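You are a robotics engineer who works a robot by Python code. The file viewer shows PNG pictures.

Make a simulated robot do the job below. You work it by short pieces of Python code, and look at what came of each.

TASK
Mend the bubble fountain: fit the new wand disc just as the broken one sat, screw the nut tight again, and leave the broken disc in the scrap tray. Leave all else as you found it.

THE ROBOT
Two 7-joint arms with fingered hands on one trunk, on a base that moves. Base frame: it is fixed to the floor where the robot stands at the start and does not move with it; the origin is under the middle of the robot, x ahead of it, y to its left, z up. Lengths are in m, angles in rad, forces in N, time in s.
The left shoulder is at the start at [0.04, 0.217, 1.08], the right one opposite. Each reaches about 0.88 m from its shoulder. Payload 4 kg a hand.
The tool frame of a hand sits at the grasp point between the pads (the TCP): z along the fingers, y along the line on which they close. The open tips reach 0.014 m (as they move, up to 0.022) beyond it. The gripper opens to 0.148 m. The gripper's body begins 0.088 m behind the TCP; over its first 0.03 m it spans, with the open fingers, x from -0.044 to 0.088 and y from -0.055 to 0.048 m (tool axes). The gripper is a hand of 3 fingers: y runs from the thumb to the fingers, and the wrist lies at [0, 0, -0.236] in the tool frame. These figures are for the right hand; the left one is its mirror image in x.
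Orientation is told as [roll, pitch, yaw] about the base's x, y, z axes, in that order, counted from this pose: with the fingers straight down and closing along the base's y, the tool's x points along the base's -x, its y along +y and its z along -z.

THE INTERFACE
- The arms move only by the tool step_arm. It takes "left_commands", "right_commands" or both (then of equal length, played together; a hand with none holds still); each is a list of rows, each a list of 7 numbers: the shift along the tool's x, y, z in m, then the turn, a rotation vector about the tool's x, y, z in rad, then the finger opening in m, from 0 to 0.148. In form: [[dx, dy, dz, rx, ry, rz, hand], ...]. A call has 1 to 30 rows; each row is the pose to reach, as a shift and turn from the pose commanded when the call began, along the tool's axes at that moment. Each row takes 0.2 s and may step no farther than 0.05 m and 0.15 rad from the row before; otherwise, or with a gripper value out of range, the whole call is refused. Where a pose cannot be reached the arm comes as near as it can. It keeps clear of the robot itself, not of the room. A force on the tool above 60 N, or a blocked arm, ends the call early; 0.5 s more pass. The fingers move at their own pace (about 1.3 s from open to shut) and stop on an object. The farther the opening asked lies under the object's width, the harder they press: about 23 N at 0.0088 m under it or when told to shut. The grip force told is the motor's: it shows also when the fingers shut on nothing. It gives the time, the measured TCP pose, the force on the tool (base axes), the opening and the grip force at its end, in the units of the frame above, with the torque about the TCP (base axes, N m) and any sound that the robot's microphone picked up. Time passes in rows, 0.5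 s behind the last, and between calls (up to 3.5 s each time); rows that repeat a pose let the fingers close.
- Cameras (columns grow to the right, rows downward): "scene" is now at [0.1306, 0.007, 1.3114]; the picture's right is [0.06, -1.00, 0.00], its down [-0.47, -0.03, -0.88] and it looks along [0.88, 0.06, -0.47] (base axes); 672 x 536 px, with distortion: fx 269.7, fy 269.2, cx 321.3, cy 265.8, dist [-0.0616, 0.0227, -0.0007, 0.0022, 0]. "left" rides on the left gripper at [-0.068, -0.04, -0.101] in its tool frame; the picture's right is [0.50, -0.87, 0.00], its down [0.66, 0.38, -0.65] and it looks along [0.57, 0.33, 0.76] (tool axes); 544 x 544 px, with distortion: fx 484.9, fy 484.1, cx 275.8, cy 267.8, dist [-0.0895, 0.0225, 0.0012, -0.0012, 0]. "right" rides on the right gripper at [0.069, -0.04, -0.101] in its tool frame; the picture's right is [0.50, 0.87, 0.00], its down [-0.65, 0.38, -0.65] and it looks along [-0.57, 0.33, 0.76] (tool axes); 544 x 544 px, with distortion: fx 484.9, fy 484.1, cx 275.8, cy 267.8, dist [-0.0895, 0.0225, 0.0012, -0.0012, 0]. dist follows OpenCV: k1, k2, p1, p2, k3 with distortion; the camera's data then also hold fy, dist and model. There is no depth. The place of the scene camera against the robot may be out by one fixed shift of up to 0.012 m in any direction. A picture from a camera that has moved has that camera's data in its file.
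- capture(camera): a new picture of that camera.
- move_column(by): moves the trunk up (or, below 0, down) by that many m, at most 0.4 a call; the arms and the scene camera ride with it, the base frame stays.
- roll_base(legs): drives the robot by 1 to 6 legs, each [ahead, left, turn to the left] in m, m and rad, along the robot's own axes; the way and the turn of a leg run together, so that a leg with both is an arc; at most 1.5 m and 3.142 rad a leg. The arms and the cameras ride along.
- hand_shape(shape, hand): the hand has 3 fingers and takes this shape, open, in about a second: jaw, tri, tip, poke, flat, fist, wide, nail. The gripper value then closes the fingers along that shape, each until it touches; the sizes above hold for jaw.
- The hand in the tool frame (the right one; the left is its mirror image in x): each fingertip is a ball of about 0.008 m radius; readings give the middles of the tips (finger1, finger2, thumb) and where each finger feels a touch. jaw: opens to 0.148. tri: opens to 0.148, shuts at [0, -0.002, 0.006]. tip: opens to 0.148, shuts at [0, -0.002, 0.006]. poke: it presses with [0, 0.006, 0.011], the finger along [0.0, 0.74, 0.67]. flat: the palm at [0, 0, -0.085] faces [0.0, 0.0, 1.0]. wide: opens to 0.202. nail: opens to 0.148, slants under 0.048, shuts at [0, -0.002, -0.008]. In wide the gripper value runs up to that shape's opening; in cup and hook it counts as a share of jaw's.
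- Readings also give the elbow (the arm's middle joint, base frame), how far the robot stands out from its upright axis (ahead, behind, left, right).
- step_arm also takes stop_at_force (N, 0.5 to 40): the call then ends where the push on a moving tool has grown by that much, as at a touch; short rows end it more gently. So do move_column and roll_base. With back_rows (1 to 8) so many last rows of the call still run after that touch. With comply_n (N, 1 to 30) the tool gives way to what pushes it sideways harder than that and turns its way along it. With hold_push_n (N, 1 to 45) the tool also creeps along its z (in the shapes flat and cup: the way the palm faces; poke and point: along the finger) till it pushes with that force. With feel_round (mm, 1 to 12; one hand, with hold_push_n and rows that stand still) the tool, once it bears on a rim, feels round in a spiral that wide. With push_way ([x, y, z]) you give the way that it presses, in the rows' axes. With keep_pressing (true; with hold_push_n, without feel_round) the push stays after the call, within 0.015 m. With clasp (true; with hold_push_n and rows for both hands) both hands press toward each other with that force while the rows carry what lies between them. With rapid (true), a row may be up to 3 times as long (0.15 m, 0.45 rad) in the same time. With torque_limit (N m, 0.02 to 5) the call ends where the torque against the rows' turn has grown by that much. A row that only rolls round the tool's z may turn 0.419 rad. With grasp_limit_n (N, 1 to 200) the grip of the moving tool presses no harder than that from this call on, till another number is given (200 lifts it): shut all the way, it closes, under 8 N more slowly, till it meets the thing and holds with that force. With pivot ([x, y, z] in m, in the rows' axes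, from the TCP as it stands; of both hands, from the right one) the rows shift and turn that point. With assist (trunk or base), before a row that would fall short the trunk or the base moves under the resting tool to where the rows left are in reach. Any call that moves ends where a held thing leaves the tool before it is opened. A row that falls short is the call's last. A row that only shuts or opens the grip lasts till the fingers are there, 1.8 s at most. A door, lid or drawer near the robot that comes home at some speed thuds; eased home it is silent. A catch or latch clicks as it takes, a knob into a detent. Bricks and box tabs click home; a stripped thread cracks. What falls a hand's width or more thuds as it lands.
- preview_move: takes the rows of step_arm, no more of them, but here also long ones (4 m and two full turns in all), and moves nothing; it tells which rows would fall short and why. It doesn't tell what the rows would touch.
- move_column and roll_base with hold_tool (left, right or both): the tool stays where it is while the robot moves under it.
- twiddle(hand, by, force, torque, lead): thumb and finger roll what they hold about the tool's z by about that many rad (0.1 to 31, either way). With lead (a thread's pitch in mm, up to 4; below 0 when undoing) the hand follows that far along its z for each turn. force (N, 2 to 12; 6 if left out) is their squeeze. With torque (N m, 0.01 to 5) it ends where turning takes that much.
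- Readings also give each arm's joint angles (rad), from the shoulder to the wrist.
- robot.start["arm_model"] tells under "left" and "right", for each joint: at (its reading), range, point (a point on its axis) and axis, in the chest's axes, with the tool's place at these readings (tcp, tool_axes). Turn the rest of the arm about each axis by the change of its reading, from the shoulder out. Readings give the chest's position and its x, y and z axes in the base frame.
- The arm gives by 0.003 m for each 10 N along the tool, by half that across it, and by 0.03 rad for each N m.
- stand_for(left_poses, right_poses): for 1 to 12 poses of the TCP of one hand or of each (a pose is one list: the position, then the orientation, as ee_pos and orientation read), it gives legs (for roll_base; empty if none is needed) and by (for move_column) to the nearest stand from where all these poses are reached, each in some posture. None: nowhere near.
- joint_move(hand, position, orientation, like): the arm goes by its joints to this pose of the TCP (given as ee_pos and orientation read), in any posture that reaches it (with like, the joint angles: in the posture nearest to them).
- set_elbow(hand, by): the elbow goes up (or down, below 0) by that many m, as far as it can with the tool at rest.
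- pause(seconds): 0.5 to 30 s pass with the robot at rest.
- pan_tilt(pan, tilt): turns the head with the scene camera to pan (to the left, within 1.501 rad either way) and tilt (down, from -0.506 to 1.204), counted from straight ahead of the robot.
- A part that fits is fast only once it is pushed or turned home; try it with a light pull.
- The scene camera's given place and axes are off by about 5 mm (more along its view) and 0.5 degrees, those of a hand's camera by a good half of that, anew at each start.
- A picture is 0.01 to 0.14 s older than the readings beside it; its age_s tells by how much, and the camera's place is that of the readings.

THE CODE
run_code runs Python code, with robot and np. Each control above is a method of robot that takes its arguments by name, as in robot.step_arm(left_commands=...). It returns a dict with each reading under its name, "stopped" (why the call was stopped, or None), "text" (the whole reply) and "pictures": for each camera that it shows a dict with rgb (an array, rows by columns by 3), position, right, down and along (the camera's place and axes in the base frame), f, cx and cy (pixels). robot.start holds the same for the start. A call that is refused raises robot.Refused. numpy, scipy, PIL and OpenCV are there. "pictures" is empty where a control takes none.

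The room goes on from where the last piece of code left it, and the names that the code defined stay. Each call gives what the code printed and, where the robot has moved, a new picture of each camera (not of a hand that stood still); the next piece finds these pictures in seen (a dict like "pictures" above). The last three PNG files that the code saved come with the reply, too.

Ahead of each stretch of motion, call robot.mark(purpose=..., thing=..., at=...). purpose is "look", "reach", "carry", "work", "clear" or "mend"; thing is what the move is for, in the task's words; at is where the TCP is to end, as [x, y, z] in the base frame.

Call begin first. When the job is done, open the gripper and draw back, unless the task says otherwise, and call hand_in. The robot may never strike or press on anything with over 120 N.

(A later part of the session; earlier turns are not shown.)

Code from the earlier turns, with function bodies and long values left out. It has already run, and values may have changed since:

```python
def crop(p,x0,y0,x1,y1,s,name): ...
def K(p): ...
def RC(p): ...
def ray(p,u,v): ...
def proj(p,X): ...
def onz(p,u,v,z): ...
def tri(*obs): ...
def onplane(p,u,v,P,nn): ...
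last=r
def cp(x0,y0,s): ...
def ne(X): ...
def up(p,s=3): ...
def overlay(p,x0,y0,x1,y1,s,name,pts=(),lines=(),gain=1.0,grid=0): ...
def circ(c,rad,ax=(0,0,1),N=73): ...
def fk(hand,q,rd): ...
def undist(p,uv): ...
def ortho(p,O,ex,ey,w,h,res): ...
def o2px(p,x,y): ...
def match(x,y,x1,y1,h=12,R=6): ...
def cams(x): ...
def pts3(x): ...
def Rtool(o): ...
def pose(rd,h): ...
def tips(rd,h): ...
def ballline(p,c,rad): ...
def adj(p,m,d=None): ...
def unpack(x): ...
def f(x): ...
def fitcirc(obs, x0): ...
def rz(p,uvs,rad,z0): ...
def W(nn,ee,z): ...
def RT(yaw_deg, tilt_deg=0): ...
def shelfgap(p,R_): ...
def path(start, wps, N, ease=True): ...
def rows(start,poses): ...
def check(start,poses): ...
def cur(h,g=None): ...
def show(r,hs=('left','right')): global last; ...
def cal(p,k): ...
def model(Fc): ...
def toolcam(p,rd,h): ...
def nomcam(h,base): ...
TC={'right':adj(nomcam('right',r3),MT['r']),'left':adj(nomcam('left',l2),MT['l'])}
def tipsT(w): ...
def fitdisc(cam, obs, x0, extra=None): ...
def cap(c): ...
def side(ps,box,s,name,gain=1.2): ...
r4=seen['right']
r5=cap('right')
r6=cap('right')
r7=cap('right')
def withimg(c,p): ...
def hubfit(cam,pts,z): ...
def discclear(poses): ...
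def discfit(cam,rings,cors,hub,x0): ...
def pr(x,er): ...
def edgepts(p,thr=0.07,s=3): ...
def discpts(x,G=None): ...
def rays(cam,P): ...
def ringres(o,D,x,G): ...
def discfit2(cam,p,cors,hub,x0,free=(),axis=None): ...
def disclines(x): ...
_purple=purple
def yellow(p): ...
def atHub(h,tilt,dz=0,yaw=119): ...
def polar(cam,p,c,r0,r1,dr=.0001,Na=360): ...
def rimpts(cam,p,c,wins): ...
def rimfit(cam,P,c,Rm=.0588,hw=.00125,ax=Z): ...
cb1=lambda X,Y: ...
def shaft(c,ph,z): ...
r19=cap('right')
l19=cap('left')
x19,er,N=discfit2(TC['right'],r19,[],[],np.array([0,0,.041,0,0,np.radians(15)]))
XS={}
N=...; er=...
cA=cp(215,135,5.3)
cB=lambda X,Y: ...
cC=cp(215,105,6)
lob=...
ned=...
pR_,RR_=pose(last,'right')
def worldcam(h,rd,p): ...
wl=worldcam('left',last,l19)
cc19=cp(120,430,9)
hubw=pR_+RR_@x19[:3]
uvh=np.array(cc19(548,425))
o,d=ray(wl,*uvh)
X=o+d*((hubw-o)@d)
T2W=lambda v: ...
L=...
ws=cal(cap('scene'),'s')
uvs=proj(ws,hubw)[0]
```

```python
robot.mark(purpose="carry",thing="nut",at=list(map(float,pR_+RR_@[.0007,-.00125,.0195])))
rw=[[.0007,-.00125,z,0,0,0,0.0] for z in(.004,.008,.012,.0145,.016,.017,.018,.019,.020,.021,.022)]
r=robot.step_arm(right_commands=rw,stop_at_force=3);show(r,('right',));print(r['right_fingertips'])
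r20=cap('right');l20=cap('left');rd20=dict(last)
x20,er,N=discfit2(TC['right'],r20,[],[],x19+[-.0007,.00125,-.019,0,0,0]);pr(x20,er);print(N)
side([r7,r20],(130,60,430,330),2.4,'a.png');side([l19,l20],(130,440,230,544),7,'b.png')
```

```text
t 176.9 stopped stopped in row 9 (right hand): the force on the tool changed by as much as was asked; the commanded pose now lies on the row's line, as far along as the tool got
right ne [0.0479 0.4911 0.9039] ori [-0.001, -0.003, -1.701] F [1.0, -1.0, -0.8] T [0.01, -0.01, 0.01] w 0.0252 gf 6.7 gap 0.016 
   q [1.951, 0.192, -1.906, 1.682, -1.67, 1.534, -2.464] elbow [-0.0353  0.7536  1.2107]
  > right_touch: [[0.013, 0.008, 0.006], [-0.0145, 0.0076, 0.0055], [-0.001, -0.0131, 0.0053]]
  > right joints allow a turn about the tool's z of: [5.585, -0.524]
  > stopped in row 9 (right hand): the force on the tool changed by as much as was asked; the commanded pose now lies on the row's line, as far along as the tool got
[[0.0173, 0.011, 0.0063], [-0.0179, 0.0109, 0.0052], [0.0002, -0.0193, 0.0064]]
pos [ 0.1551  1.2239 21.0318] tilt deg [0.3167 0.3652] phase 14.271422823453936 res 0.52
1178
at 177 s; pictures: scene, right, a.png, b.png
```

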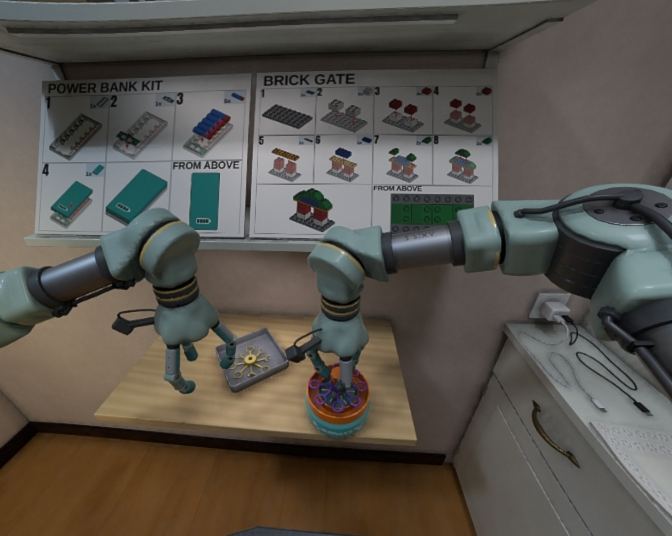

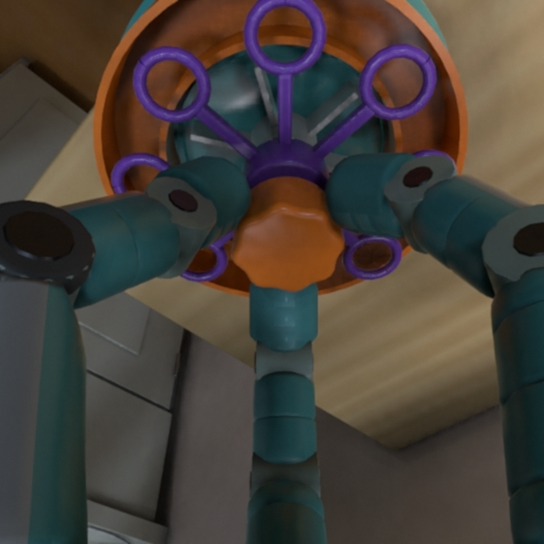

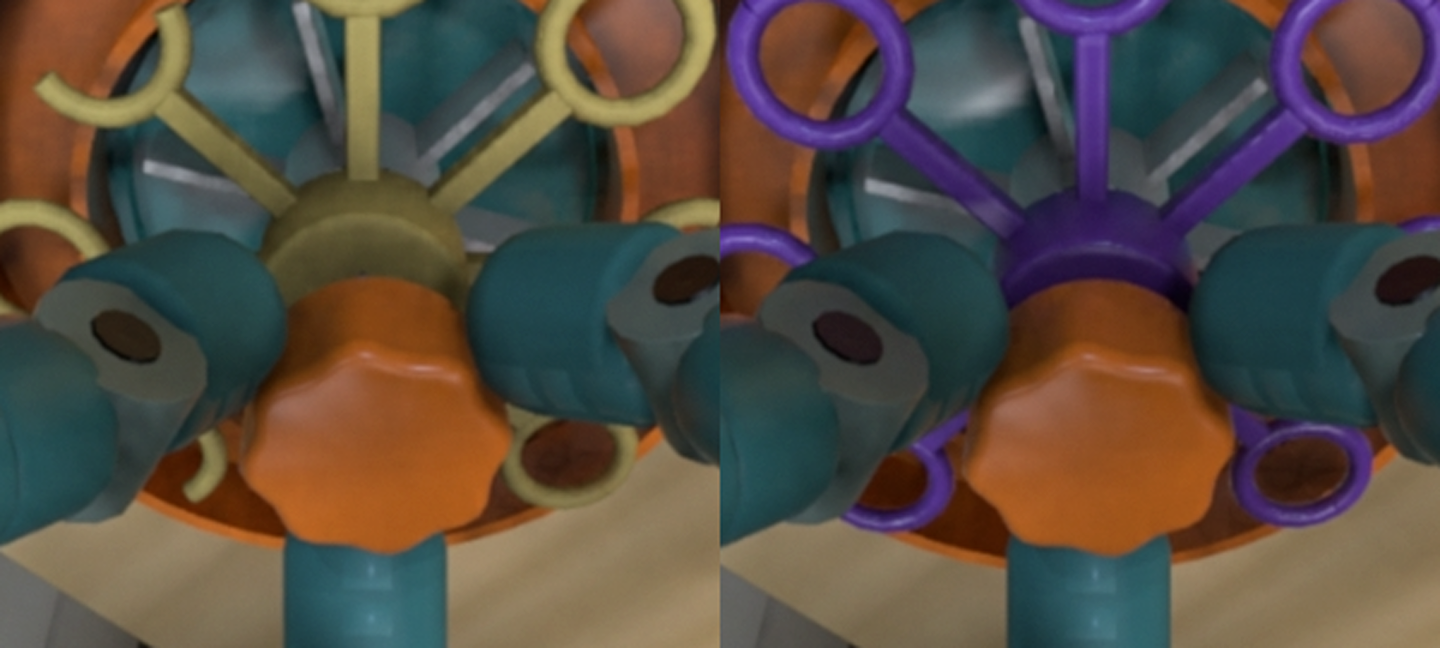

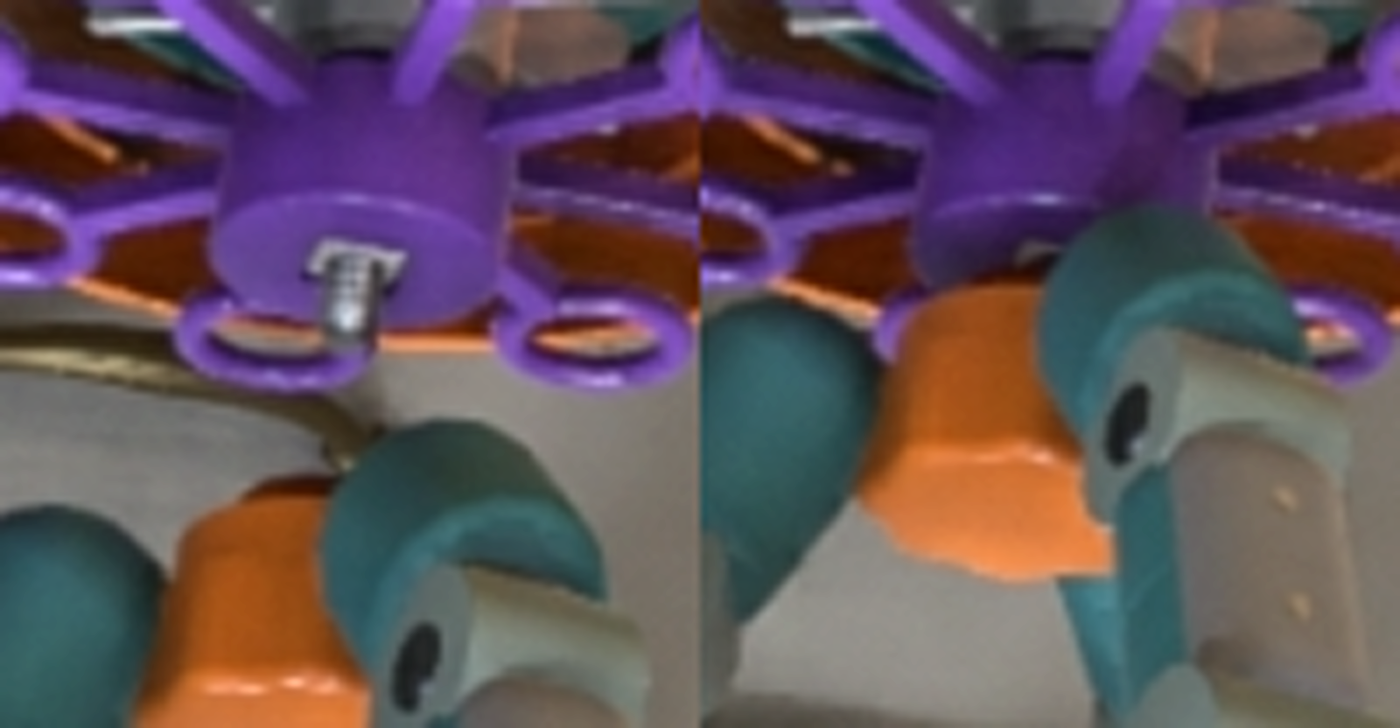

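```python
robot.mark(purpose="work",thing="nut",at=last['right_ee_pos'])
an=np.r_[.1,.28,np.arange(.55,4.7,.3),4.95,5.05]
try:
    r=robot.step_arm(right_commands=[[0,0,0,0,0,float(a),0.0] for a in an],hold_push_n=3,torque_limit=0.12,pivot=[.0005,.0009,0])
except robot.Refused as ex:
    print('refused',ex)
    r=robot.step_arm(right_commands=[[0,0,0,0,0,float(a),0.0] for a in an],hold_push_n=3,torque_limit=0.12)
show(r,('right',));print(r['right_fingertips'])
r21=cap('right');l21=cap('left');rd21=dict(last)
side([r20,r21],(130,60,430,330),2.4,'a.png');side([l20,l21],(130,440,230,544),7,'b.png')
```

```text
refused row 17 steps farther than a row can; nothing moved
Traceback (most recent call last):
  File "code55", line 8, in <module>
    r=robot.step_arm(right_commands=[[0,0,0,0,0,float(a),0.0] for a in an],hold_push_n=3,torque_limit=0.12)
Refused: row 17 steps farther than a row can; nothing moved
at 177 s; pictures: scene
```

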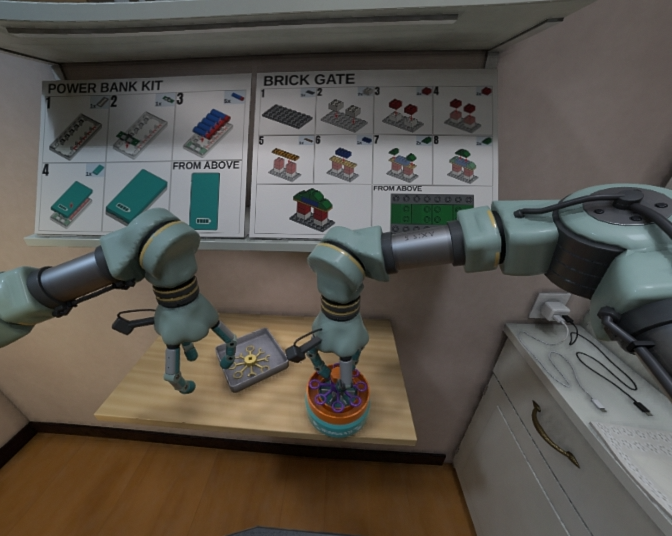

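```python
robot.mark(purpose="work",thing="nut",at=last['right_ee_pos'])
an=np.r_[.1,.28,np.arange(.55,4.8,.3),4.95,5.05];print(np.diff(an).max())
r=robot.step_arm(right_commands=[[0,0,0,0,0,float(a),0.0] for a in an],hold_push_n=3,torque_limit=0.12,pivot=[.0005,.0009,0])
show(r,('right',));print(r['right_fingertips'])
r21=cap('right');l21=cap('left');rd21=dict(last)
side([r20,r21],(130,60,430,330),2.4,'a.png');side([l20,l21],(130,440,230,544),7,'b.png')
```

```text
0.3000000000000007
t 181.2 stopped None
right ne [0.0483 0.4928 0.9032] ori [-0.007, 0.001, -0.468] F [-3.3, -2.4, 3.5] T [0.01, 0.0, 0.01] w 0.0255 gf 8.2 gap 0.015 
   q [1.77, 0.223, -1.66, 1.67, -1.963, 1.833, 2.508] elbow [-0.0242  0.7606  1.1519]
  > right_touch: [[0.013, 0.0067, 0.006], [-0.0143, 0.0066, 0.0057], [-0.0007, -0.0148, 0.0056]]
  > right joints allow a turn about the tool's z of: [0.524, -5.585]
[[0.017, 0.0101, 0.0062], [-0.018, 0.0102, 0.0048], [0.0, -0.02, 0.0051]]
at 181 s; pictures: scene, right, a.png, b.png
```

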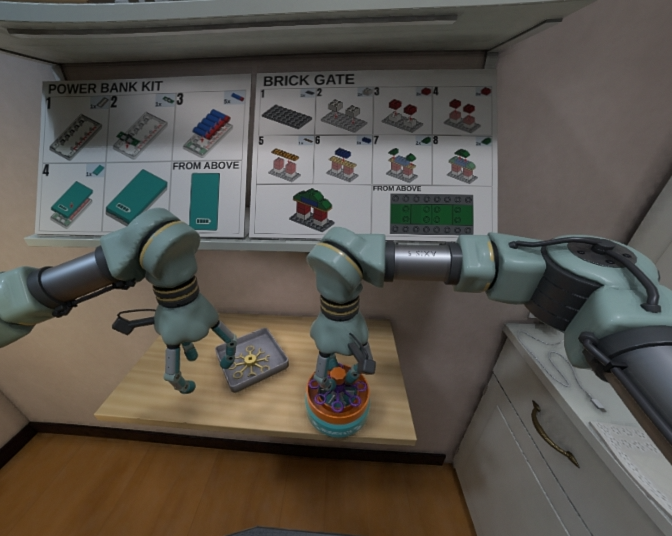

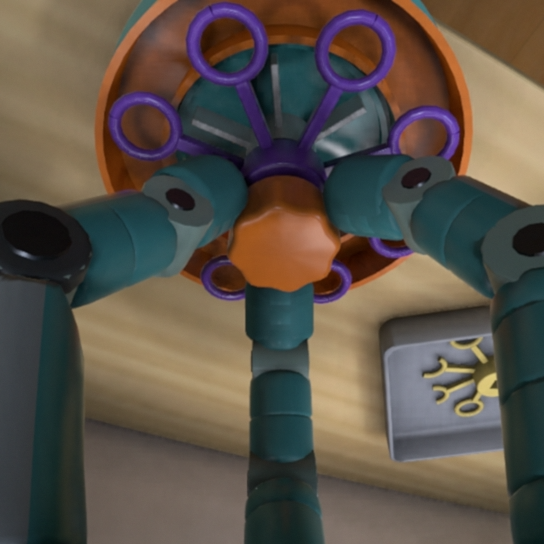

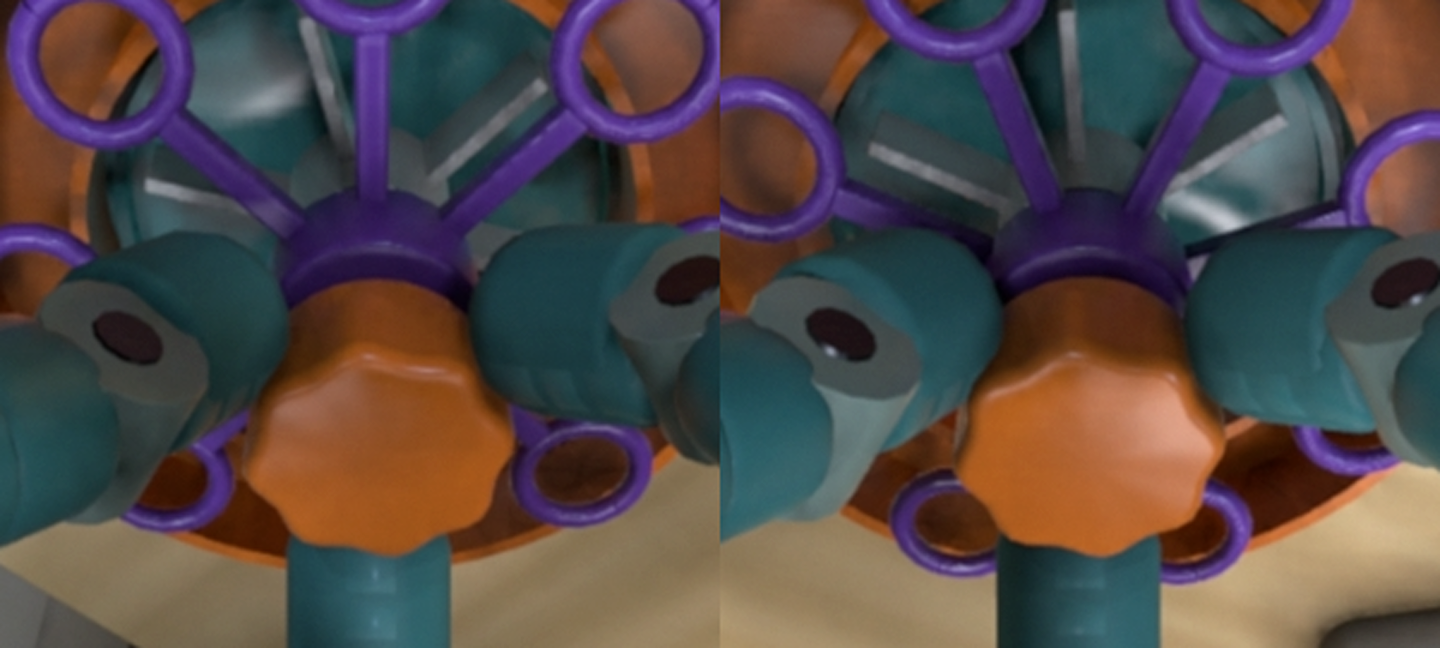

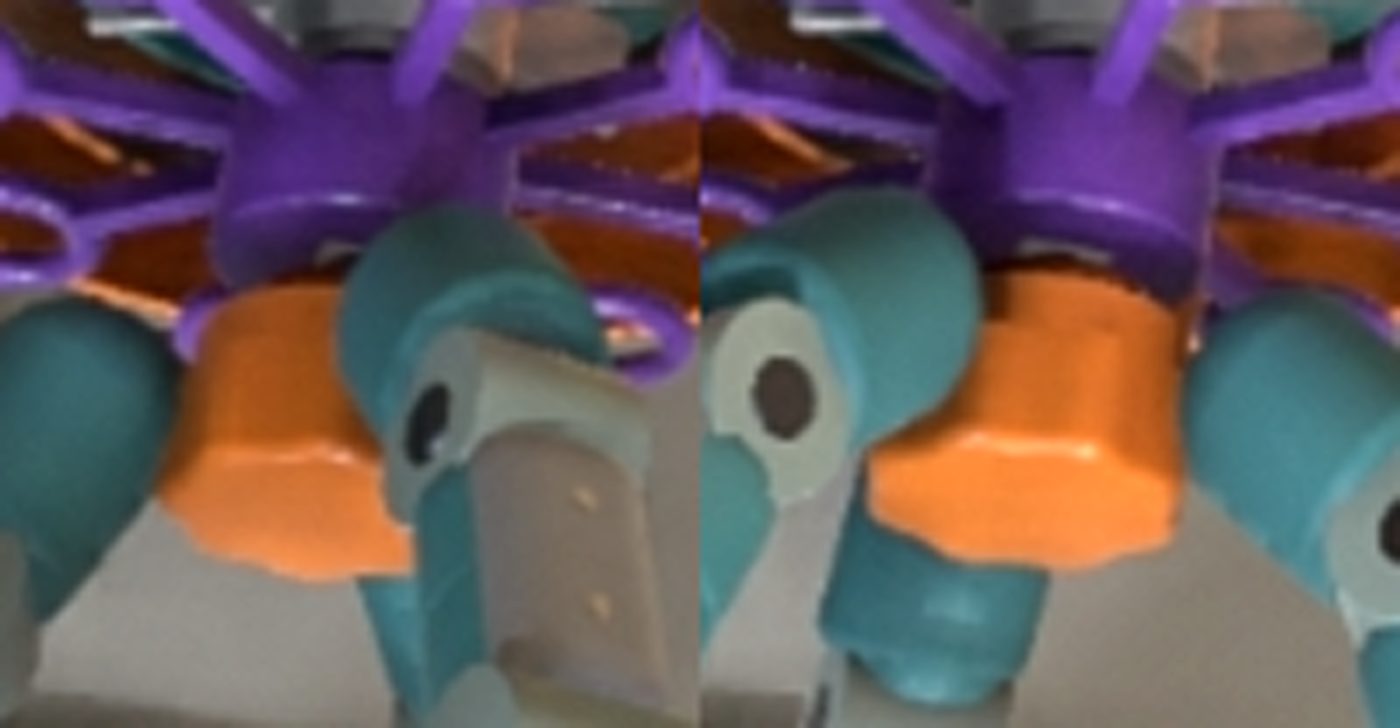

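```python
AX=np.array([0,-.00055])
def fitR(p,z):
    best=None
    for ph in(0,15,30):
        try:
            x,er,N=discfit2(TC['right'],p,[],[],np.array([0,0,z,0,0,np.radians(ph)]))
            if best is None or N>best[2]:best=(x,er,N)
        except Exception: pass
    return best
x21,er,N=fitR(r21,.0205);pr(x21,er);print(N)
p0,Rr=pose(last,'right');dfl=Rr.T@np.r_[np.array(last['right_contact_force'][:2])*.00015,0]
d_=x21[:2]-AX+dfl[:2];print(d_*1000)
def ramp(tot,mx=.4):
    N=int(np.ceil(abs(tot)/mx))+2;w=np.r_[.3,.7,np.ones(N-4),.7,.3];return np.cumsum(w)/w.sum()*tot
def windback(tot,d=(0,0,0)):
    rw=[[0,0,0,0,0,0,.036],[*d,0,0,0,.036]]+[[*d,0,0,float(-a),.036] for a in ramp(tot)]+[[*d,0,0,-tot,0.0]]
    return robot.step_arm(right_commands=rw,grasp_limit_n=8)
def stroke(tot,lim=.1):
    return robot.step_arm(right_commands=[[0,0,0,0,0,float(a),0.0] for a in ramp(tot,.33)],hold_push_n=2,torque_limit=lim)
robot.mark(purpose="work",thing="nut",at=last['right_ee_pos'])
r=windback(5.1,(float(d_[0]),float(d_[1]),0.0));show(r,('right',))
r22=cap('right');x22,er,N=fitR(r22,.0205);pr(x22,er)
r=stroke(5.1);show(r,('right',))
r23=cap('right');l23=cap('left');x23,er,N=fitR(r23,.02);pr(x23,er)
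side([l21,l23],(130,440,230,544),7,'b.png')
```

```text
pos [ 1.7086 -0.0462 20.0503] tilt deg [ 1.2864 -2.0717] phase 89.43333041926178 res 0.81
413
[ 1.988  -0.0408]
t 187.4 stopped None
right ne [0.0477 0.4928 0.9031] ori [0.001, -0.003, -1.649] F [-0.7, 0.2, -0.1] T [-0.02, 0.02, 0.02] w 0.0258 gf 5.4 gap 0.016 
   q [1.955, 0.188, -1.918, 1.686, -1.662, 1.52, -2.512] elbow [-0.0339  0.753   1.2113]
  > right_touch: [[0.0133, 0.0079, 0.0064], [-0.0139, 0.0073, 0.0057], [-0.0011, -0.0132, 0.0055]]
  > right joints allow a turn about the tool's z of: [6.109, -0.349]
pos [-0.3432  1.5753 18.7439] tilt deg [0.27  0.384] phase 17.4036075323455 res 0.48
t 191.5 stopped None
right ne [0.0451 0.4927 0.9025] ori [-0.004, 0.006, -0.471] F [-1.6, -3.5, 2.5] T [-0.02, 0.02, 0.0] w 0.0252 gf 7.8 gap 0.017 
   q [1.778, 0.227, -1.676, 1.682, -1.941, 1.806, 2.529] elbow [-0.0245  0.7674  1.1569]
  > right_touch: [[0.0117, 0.0071, 0.0066], [-0.0141, 0.0058, 0.0058], [-0.001, -0.0146, 0.0064]]
  > right joints allow a turn about the tool's z of: [0.524, -5.585]
pos [-0.8779  0.4402 18.0063] tilt deg [ 0.5673 -0.5111] phase 87.13409752414597 res 0.53
at 192 s; pictures: scene, b.png
```

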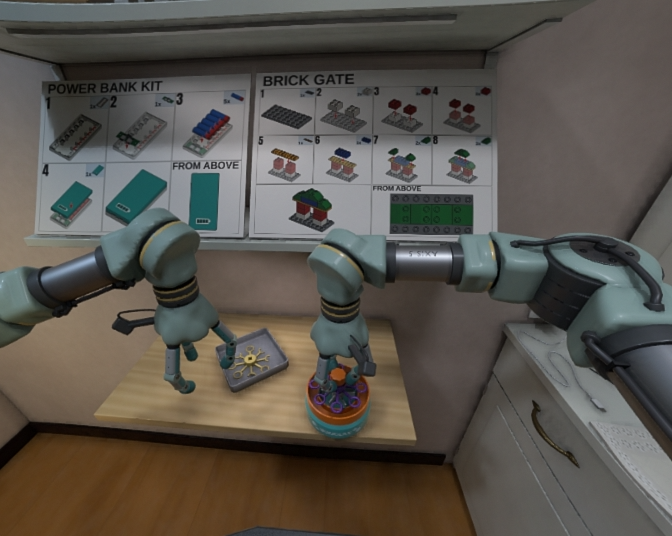

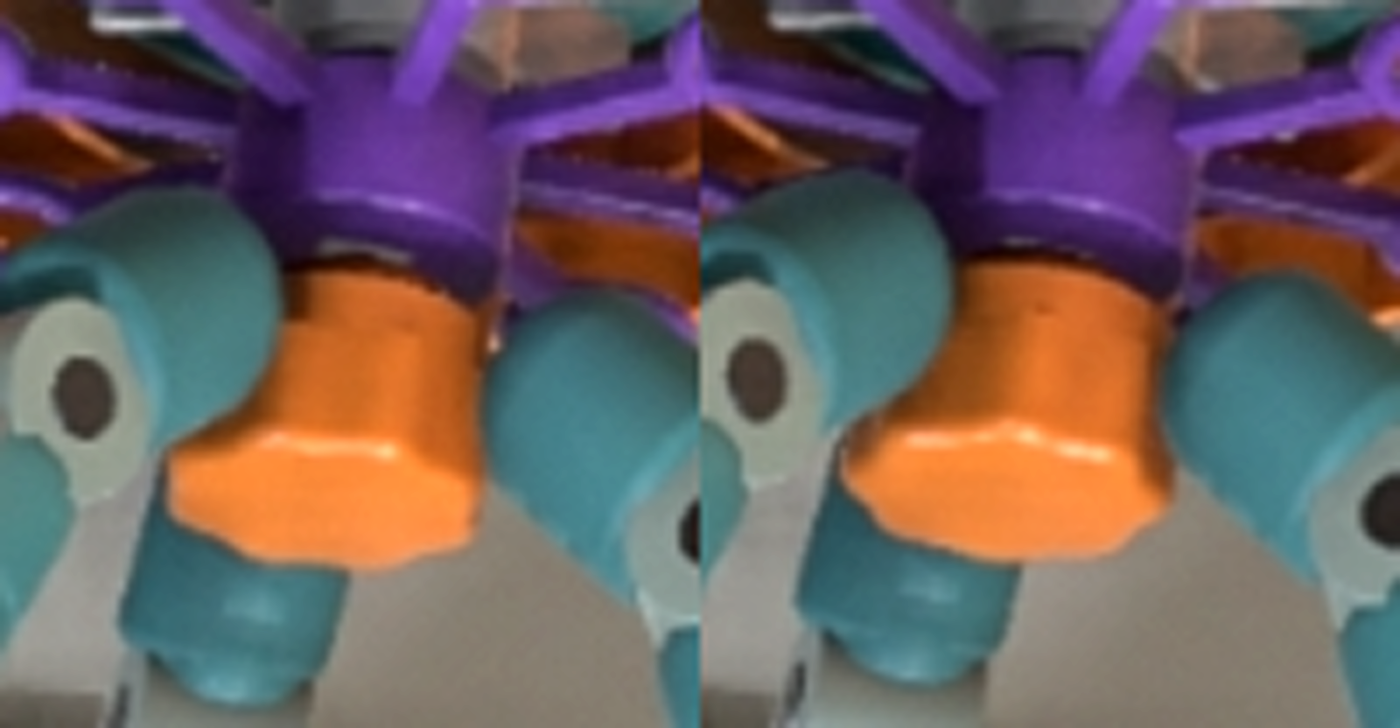

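```python
def fitR(p,z):
    ph=(14.3+np.degrees((last['right_orientation'][2]+1.701)%(2*np.pi)))%45;best=None
    for dx,dy,dz in((0,0,0),(0,.001,0),(0,-.001,0),(.001,0,0),(-.001,0,0),(0,0,.0015),(0,0,-.0015)):
        x,er,N=discfit2(TC['right'],p,[],[],np.array([dx,dy,z+dz,0,0,np.radians(ph)]))
        if best is None or N>best[2]:best=(x,er,N)
        if N>1000: break
    return best
def cycle(tot,dz,zexp,fw=None,lim=.1):
    robot.mark(purpose="work",thing="nut",at=last['right_ee_pos'])
    rw=[[0,0,0,0,0,0,.037]]+[[0,0,dz,0,0,float(-a),.037] for a in ramp(tot)]
    r=robot.step_arm(right_commands=rw);show(r,())
    x,er,N=fitR(cap('right'),zexp);pr(x,er);print(N)
    d=x[:2]-[-.0002,-.0003]
    if N<800 or np.linalg.norm(d)>.003: print('check');return None
    r=robot.step_arm(right_commands=[[float(d[0]),float(d[1]),0,0,0,0,0.0]],grasp_limit_n=8);show(r,('right',))
    r=stroke(fw or tot,lim);show(r,('right',));return r
r=cycle(5.1,-.0015,.02)
r24=cap('right');l24=cap('left');x24,er,N=fitR(r24,.019);pr(x24,er)
side([l23,l24],(130,440,230,544),7,'b.png')
```

```text
t 196.8 stopped None
  > right joints allow a turn about the tool's z of: [5.585, -0.349]
pos [-1.3989  0.1875 19.1025] tilt deg [0.1477 0.2919] phase 19.601033949185513 res 0.5
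1215
t 197.5 stopped None
right ne [0.0466 0.493  0.9037] ori [-0.002, -0.002, -1.649] F [-0.2, 2.3, 0.0] T [0.03, 0.01, -0.04] w 0.025 gf 4.3 gap 0.017 
   q [1.957, 0.188, -1.922, 1.681, -1.655, 1.518, -2.519] elbow [-0.0372  0.7532  1.2112]
  > right_touch: [[0.0116, 0.0068, 0.0069], [-0.0131, 0.0076, 0.0069], [0.0004, -0.0163, 0.0068]]
  > right joints allow a turn about the tool's z of: [5.585, -0.349]
t 201.6 stopped None
right ne [0.0467 0.4929 0.9012] ori [-0.001, 0.001, -0.47] F [-2.2, -0.2, 2.4] T [-0.04, 0.0, 0.0] w 0.0253 gf 8.3 gap 0.016 
   q [1.784, 0.229, -1.684, 1.684, -1.93, 1.789, 2.534] elbow [-0.0245  0.7657  1.1588]
  > right_touch: [[0.0115, 0.007, 0.0057], [-0.0132, 0.007, 0.0059], [0.0004, -0.0159, 0.006]]
  > right joints allow a turn about the tool's z of: [0.524, -5.585]
pos [-0.1965 -0.5132 17.8193] tilt deg [ 0.3111 -0.2587] phase 42.246952362530195 res 0.54
at 202 s; pictures: scene, b.png
```

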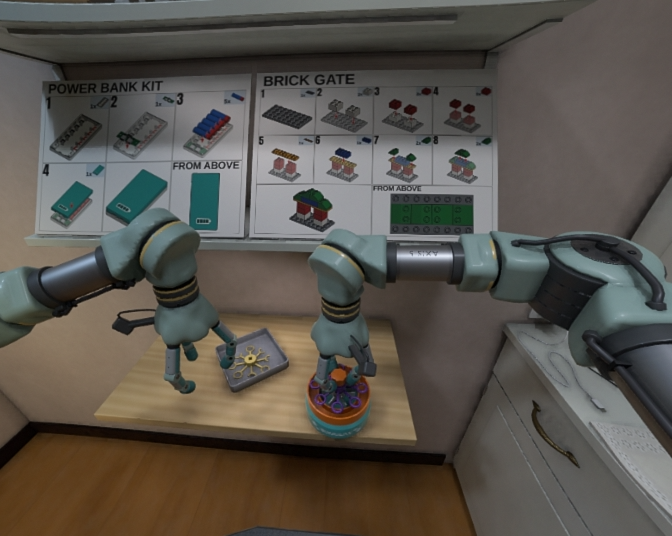

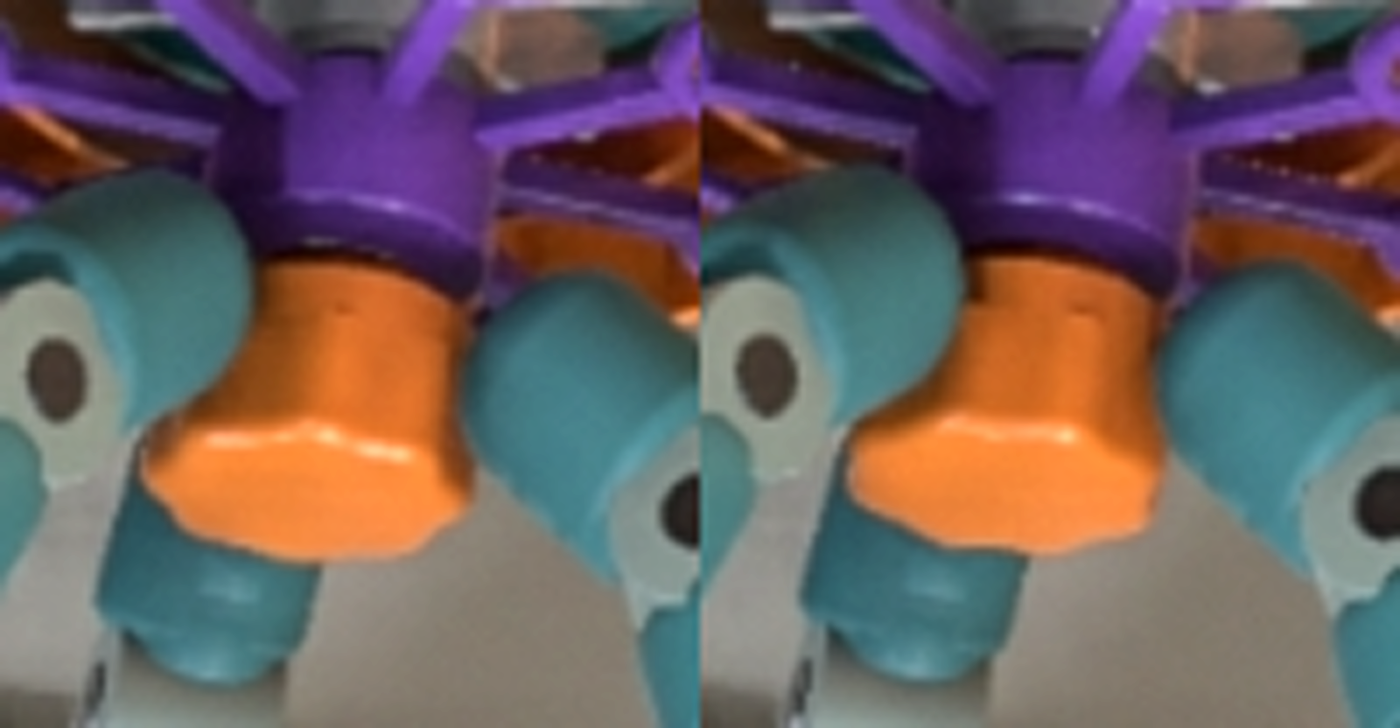

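```python
robot.mark(purpose="work",thing="nut",at=last['right_ee_pos'])
def windback(tot,dz):
    rw=[[0,0,0,0,0,0,.037]]+[[0,0,dz,0,0,float(-a),.037] for a in ramp(tot)]+[[0,0,dz,0,0,-tot,0.0]]
    return robot.step_arm(right_commands=rw,grasp_limit_n=8)
r=windback(5.1,-.0015);show(r,('right',))
r=stroke(5.1,.08);show(r,('right',))
r25=cap('right');l25=cap('left');x25,er,N=fitR(r25,.018);pr(x25,er)
side([l24,l25],(130,440,230,544),7,'b.png')
```

```text
t 207.3 stopped None
right ne [0.0472 0.4932 0.9017] ori [-0.001, -0.005, -1.652] F [-0.8, 0.7, 0.1] T [-0.01, 0.04, 0.0] w 0.0242 gf 5.5 gap 0.016 
   q [1.958, 0.187, -1.925, 1.684, -1.655, 1.513, -2.51] elbow [-0.0368  0.7512  1.2107]
  > right_touch: [[0.0115, 0.0067, 0.006], [-0.0145, 0.0069, 0.0059], [0.0003, -0.0152, 0.0064]]
  > right joints allow a turn about the tool's z of: [5.585, -0.349]
t 211.6 stopped None
right ne [0.0469 0.4933 0.9007] ori [-0.003, 0.004, -0.468] F [-0.1, 0.1, 1.2] T [0.0, 0.01, 0.01] w 0.0242 gf 5.2 gap 0.015 
   q [1.789, 0.227, -1.695, 1.681, -1.922, 1.784, 2.531] elbow [-0.0243  0.7671  1.1594]
  > right_touch: [[0.0119, 0.0073, 0.0059], [-0.0132, 0.0072, 0.0057], [-0.0001, -0.0156, 0.0068]]
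  > right joints allow a turn about the tool's z of: [0.524, -5.585]
pos [-0.068  -0.0014 17.3012] tilt deg [-0.0112 -0.4324] phase 42.325470032914154 res 0.55
at 212 s; pictures: scene, b.png
```

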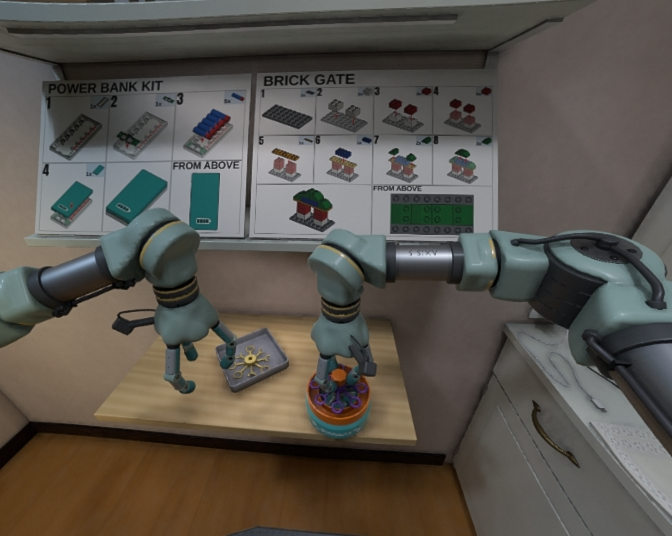

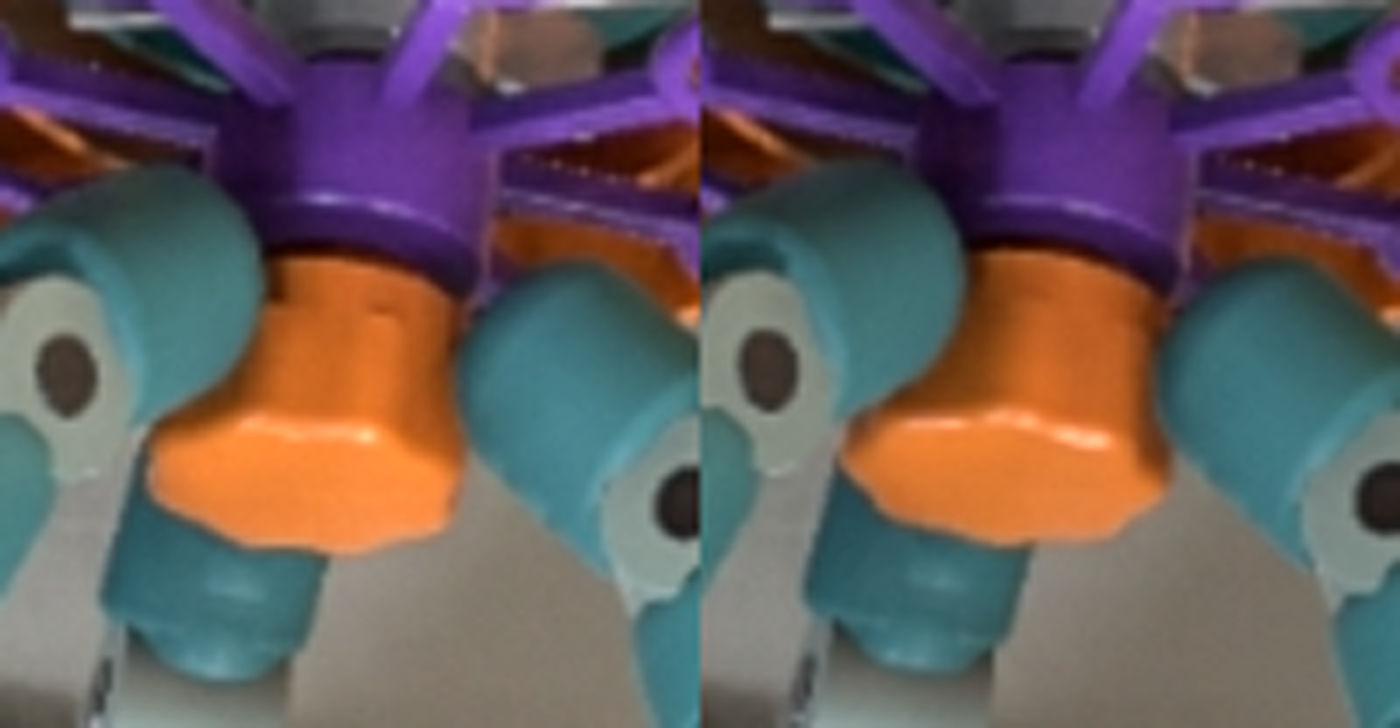

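```python
robot.mark(purpose="work",thing="nut",at=last['right_ee_pos'])
r=windback(5.2,-.0015);show(r,('right',));rdW=dict(last)
r=robot.step_arm(right_commands=[[0,0,0,0,0,float(a),0.0] for a in ramp(5.3,.195)],hold_push_n=2,torque_limit=.08);show(r,('right',))
print('turned',(rdW['right_orientation'][2]-last['right_orientation'][2])%(2*np.pi))
r26=cap('right');l26=cap('left');x26,er,N=fitR(r26,.018);pr(x26,er)
side([l25,l26],(130,440,230,544),7,'b.png');side([r4,r26],(200,120,360,300),4.5,'a.png',1.3)
```

```text
t 217.3 stopped None
right ne [0.0471 0.4929 0.9014] ori [-0.004, -0.003, -1.554] F [-2.1, 0.6, 0.1] T [-0.01, 0.0, -0.01] w 0.0237 gf 7.4 gap 0.016 
   q [1.96, 0.187, -1.929, 1.684, -1.649, 1.51, -2.611] elbow [-0.0392  0.7518  1.2125]
  > right_touch: [[0.0121, 0.0065, 0.0061], [-0.0133, 0.0076, 0.0051], [-0.0009, -0.0152, 0.0064]]
  > right joints allow a turn about the tool's z of: [6.109, -0.349]
t 223.6 stopped stopped in row 28 (right hand): the torque grew by the amount asked; the commanded pose is now the measured one
right ne [0.0468 0.493  0.9019] ori [-0.004, 0.003, -0.166] F [-1.3, 0.3, 1.6] T [-0.04, -0.02, 0.03] w 0.0237 gf 8.3 gap 0.016 
   q [1.808, 0.227, -1.721, 1.684, -1.894, 1.751, 2.239] elbow [-0.0229  0.766   1.1659]
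  > right_touch: [[0.0122, 0.0076, 0.0062], [-0.0123, 0.0074, 0.0057], [-0.0015, -0.0148, 0.0067]]
  > right joints allow a turn about the tool's z of: [1.222, -5.236]
  > stopped in row 28 (right hand): the torque grew by the amount asked; the commanded pose is now the measured one
turned 4.895185307179586
pos [-0.2016  0.5733 17.1871] tilt deg [ 0.1045 -0.2807] phase 15.037773361121888 res 0.5
at 224 s; pictures: scene, right, b.png, a.png
```

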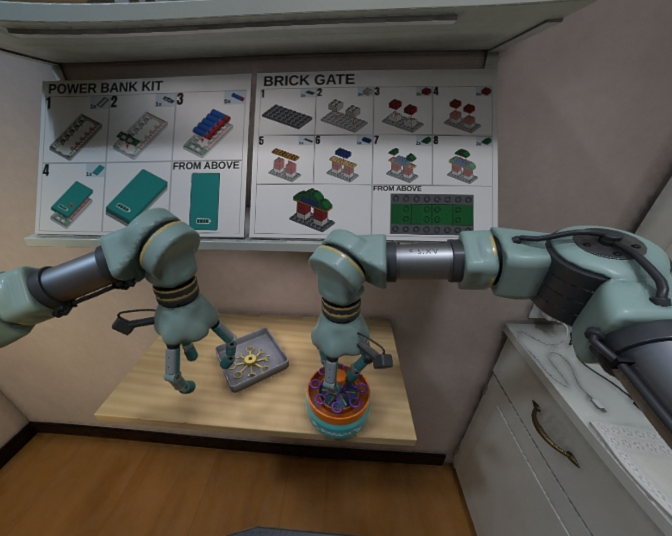

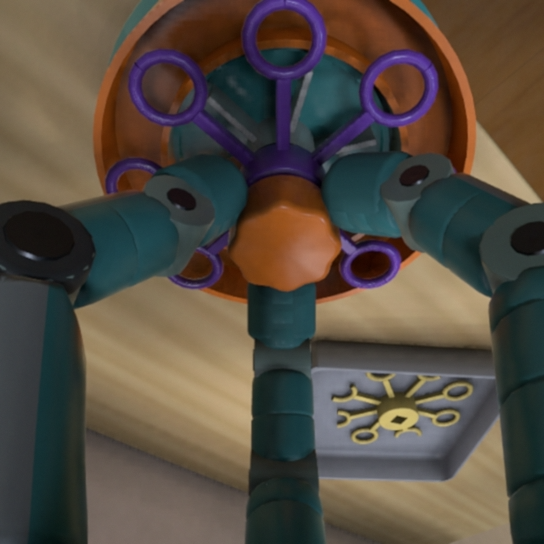

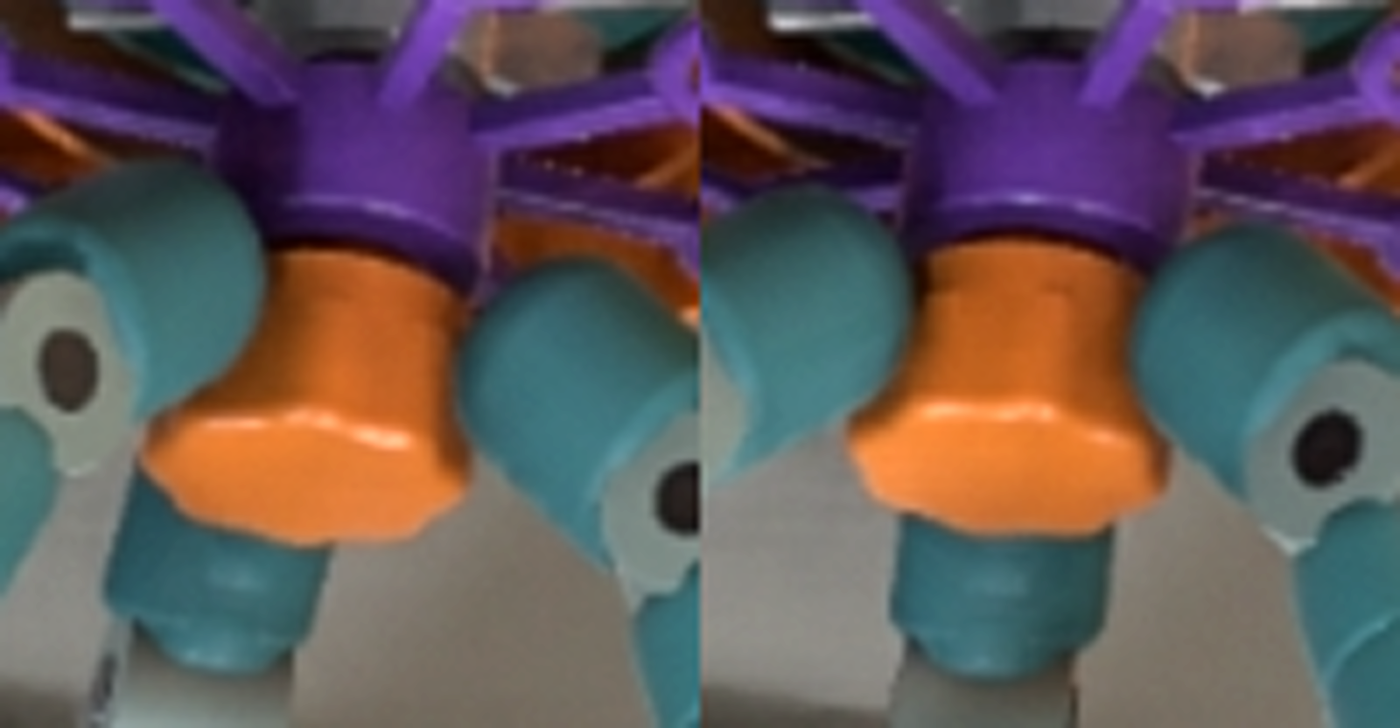

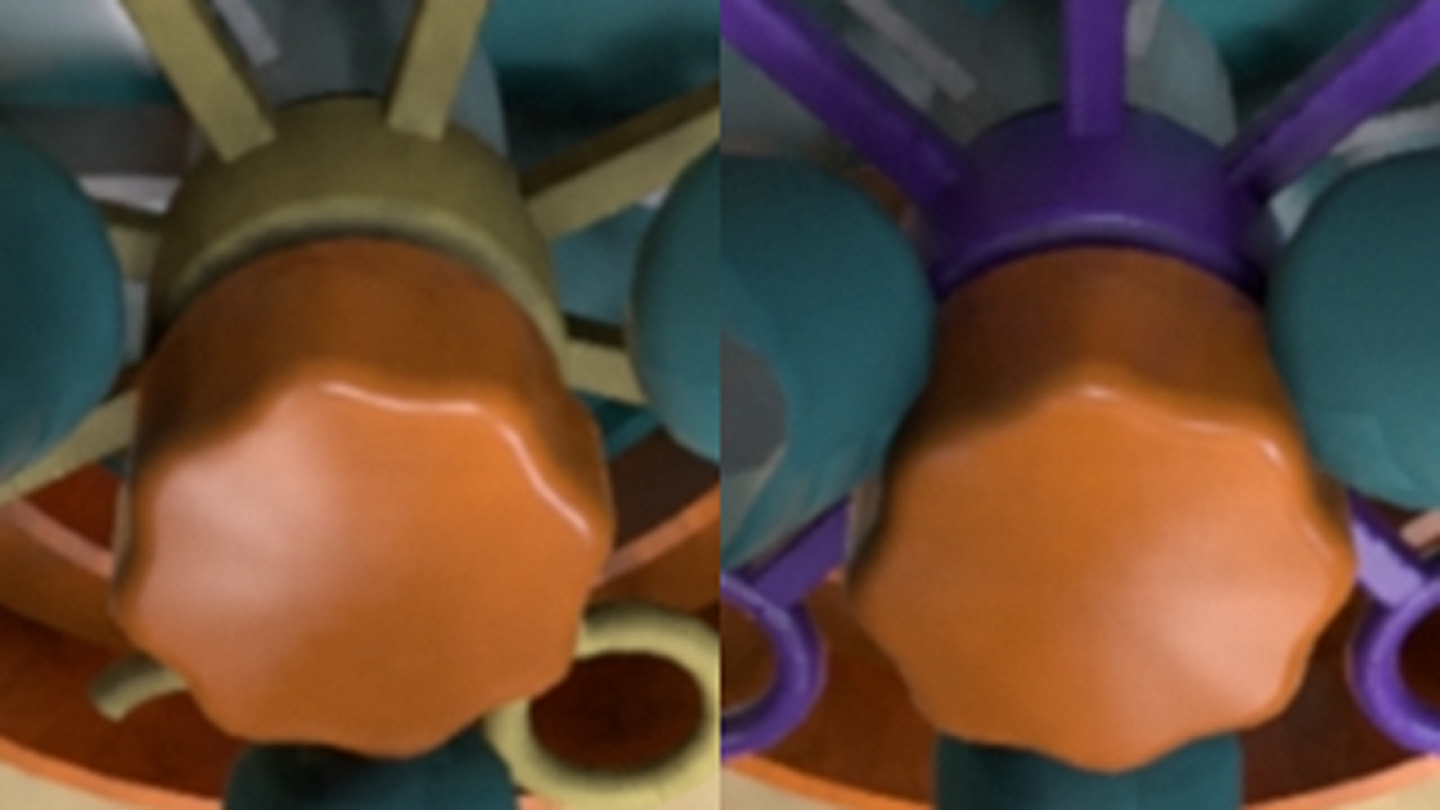

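```python
robot.mark(purpose="work",thing="nut",at=last['right_ee_pos'])
y0=last['right_orientation'][2]
r=robot.step_arm(right_commands=[[0,0,0,0,0,float(a),0.0] for a in np.arange(.04,.61,.04)],hold_push_n=3,torque_limit=.12,grasp_limit_n=12);show(r,('right',))
print('turned',y0-last['right_orientation'][2])
r27=cap('right');l27=cap('left');x27,er,N=fitR(r27,.0175);pr(x27,er)
side([l26,l27],(90,320,250,544),4.4,'b.png',1);side([r26,r27],(200,120,360,300),4.5,'a.png',1.3)
```

```text
t 226.8 stopped stopped in row 7 (right hand): the torque grew by the amount asked; the commanded pose is now the measured one
right ne [0.0466 0.4932 0.9019] ori [-0.006, 0.004, -0.393] F [-0.9, 1.3, 0.9] T [0.0, 0.01, 0.16] w 0.0227 gf 12.0 gap 0.016 
   q [1.796, 0.229, -1.703, 1.684, -1.915, 1.775, 2.461] elbow [-0.027   0.7656  1.1626]
  > right_touch: [[0.0133, 0.0078, 0.0061], [-0.0133, 0.0079, 0.0067], [-0.0002, -0.0142, 0.0079]]
  > right joints allow a turn about the tool's z of: [1.047, -5.411]
  > stopped in row 7 (right hand): the torque grew by the amount asked; the commanded pose is now the measured one
turned 0.227
pos [-0.2017  1.0428 17.1202] tilt deg [ 0.0054 -0.385 ] phase 47.33870008175548 res 0.52
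at 227 s; pictures: scene, right, b.png, a.png
```

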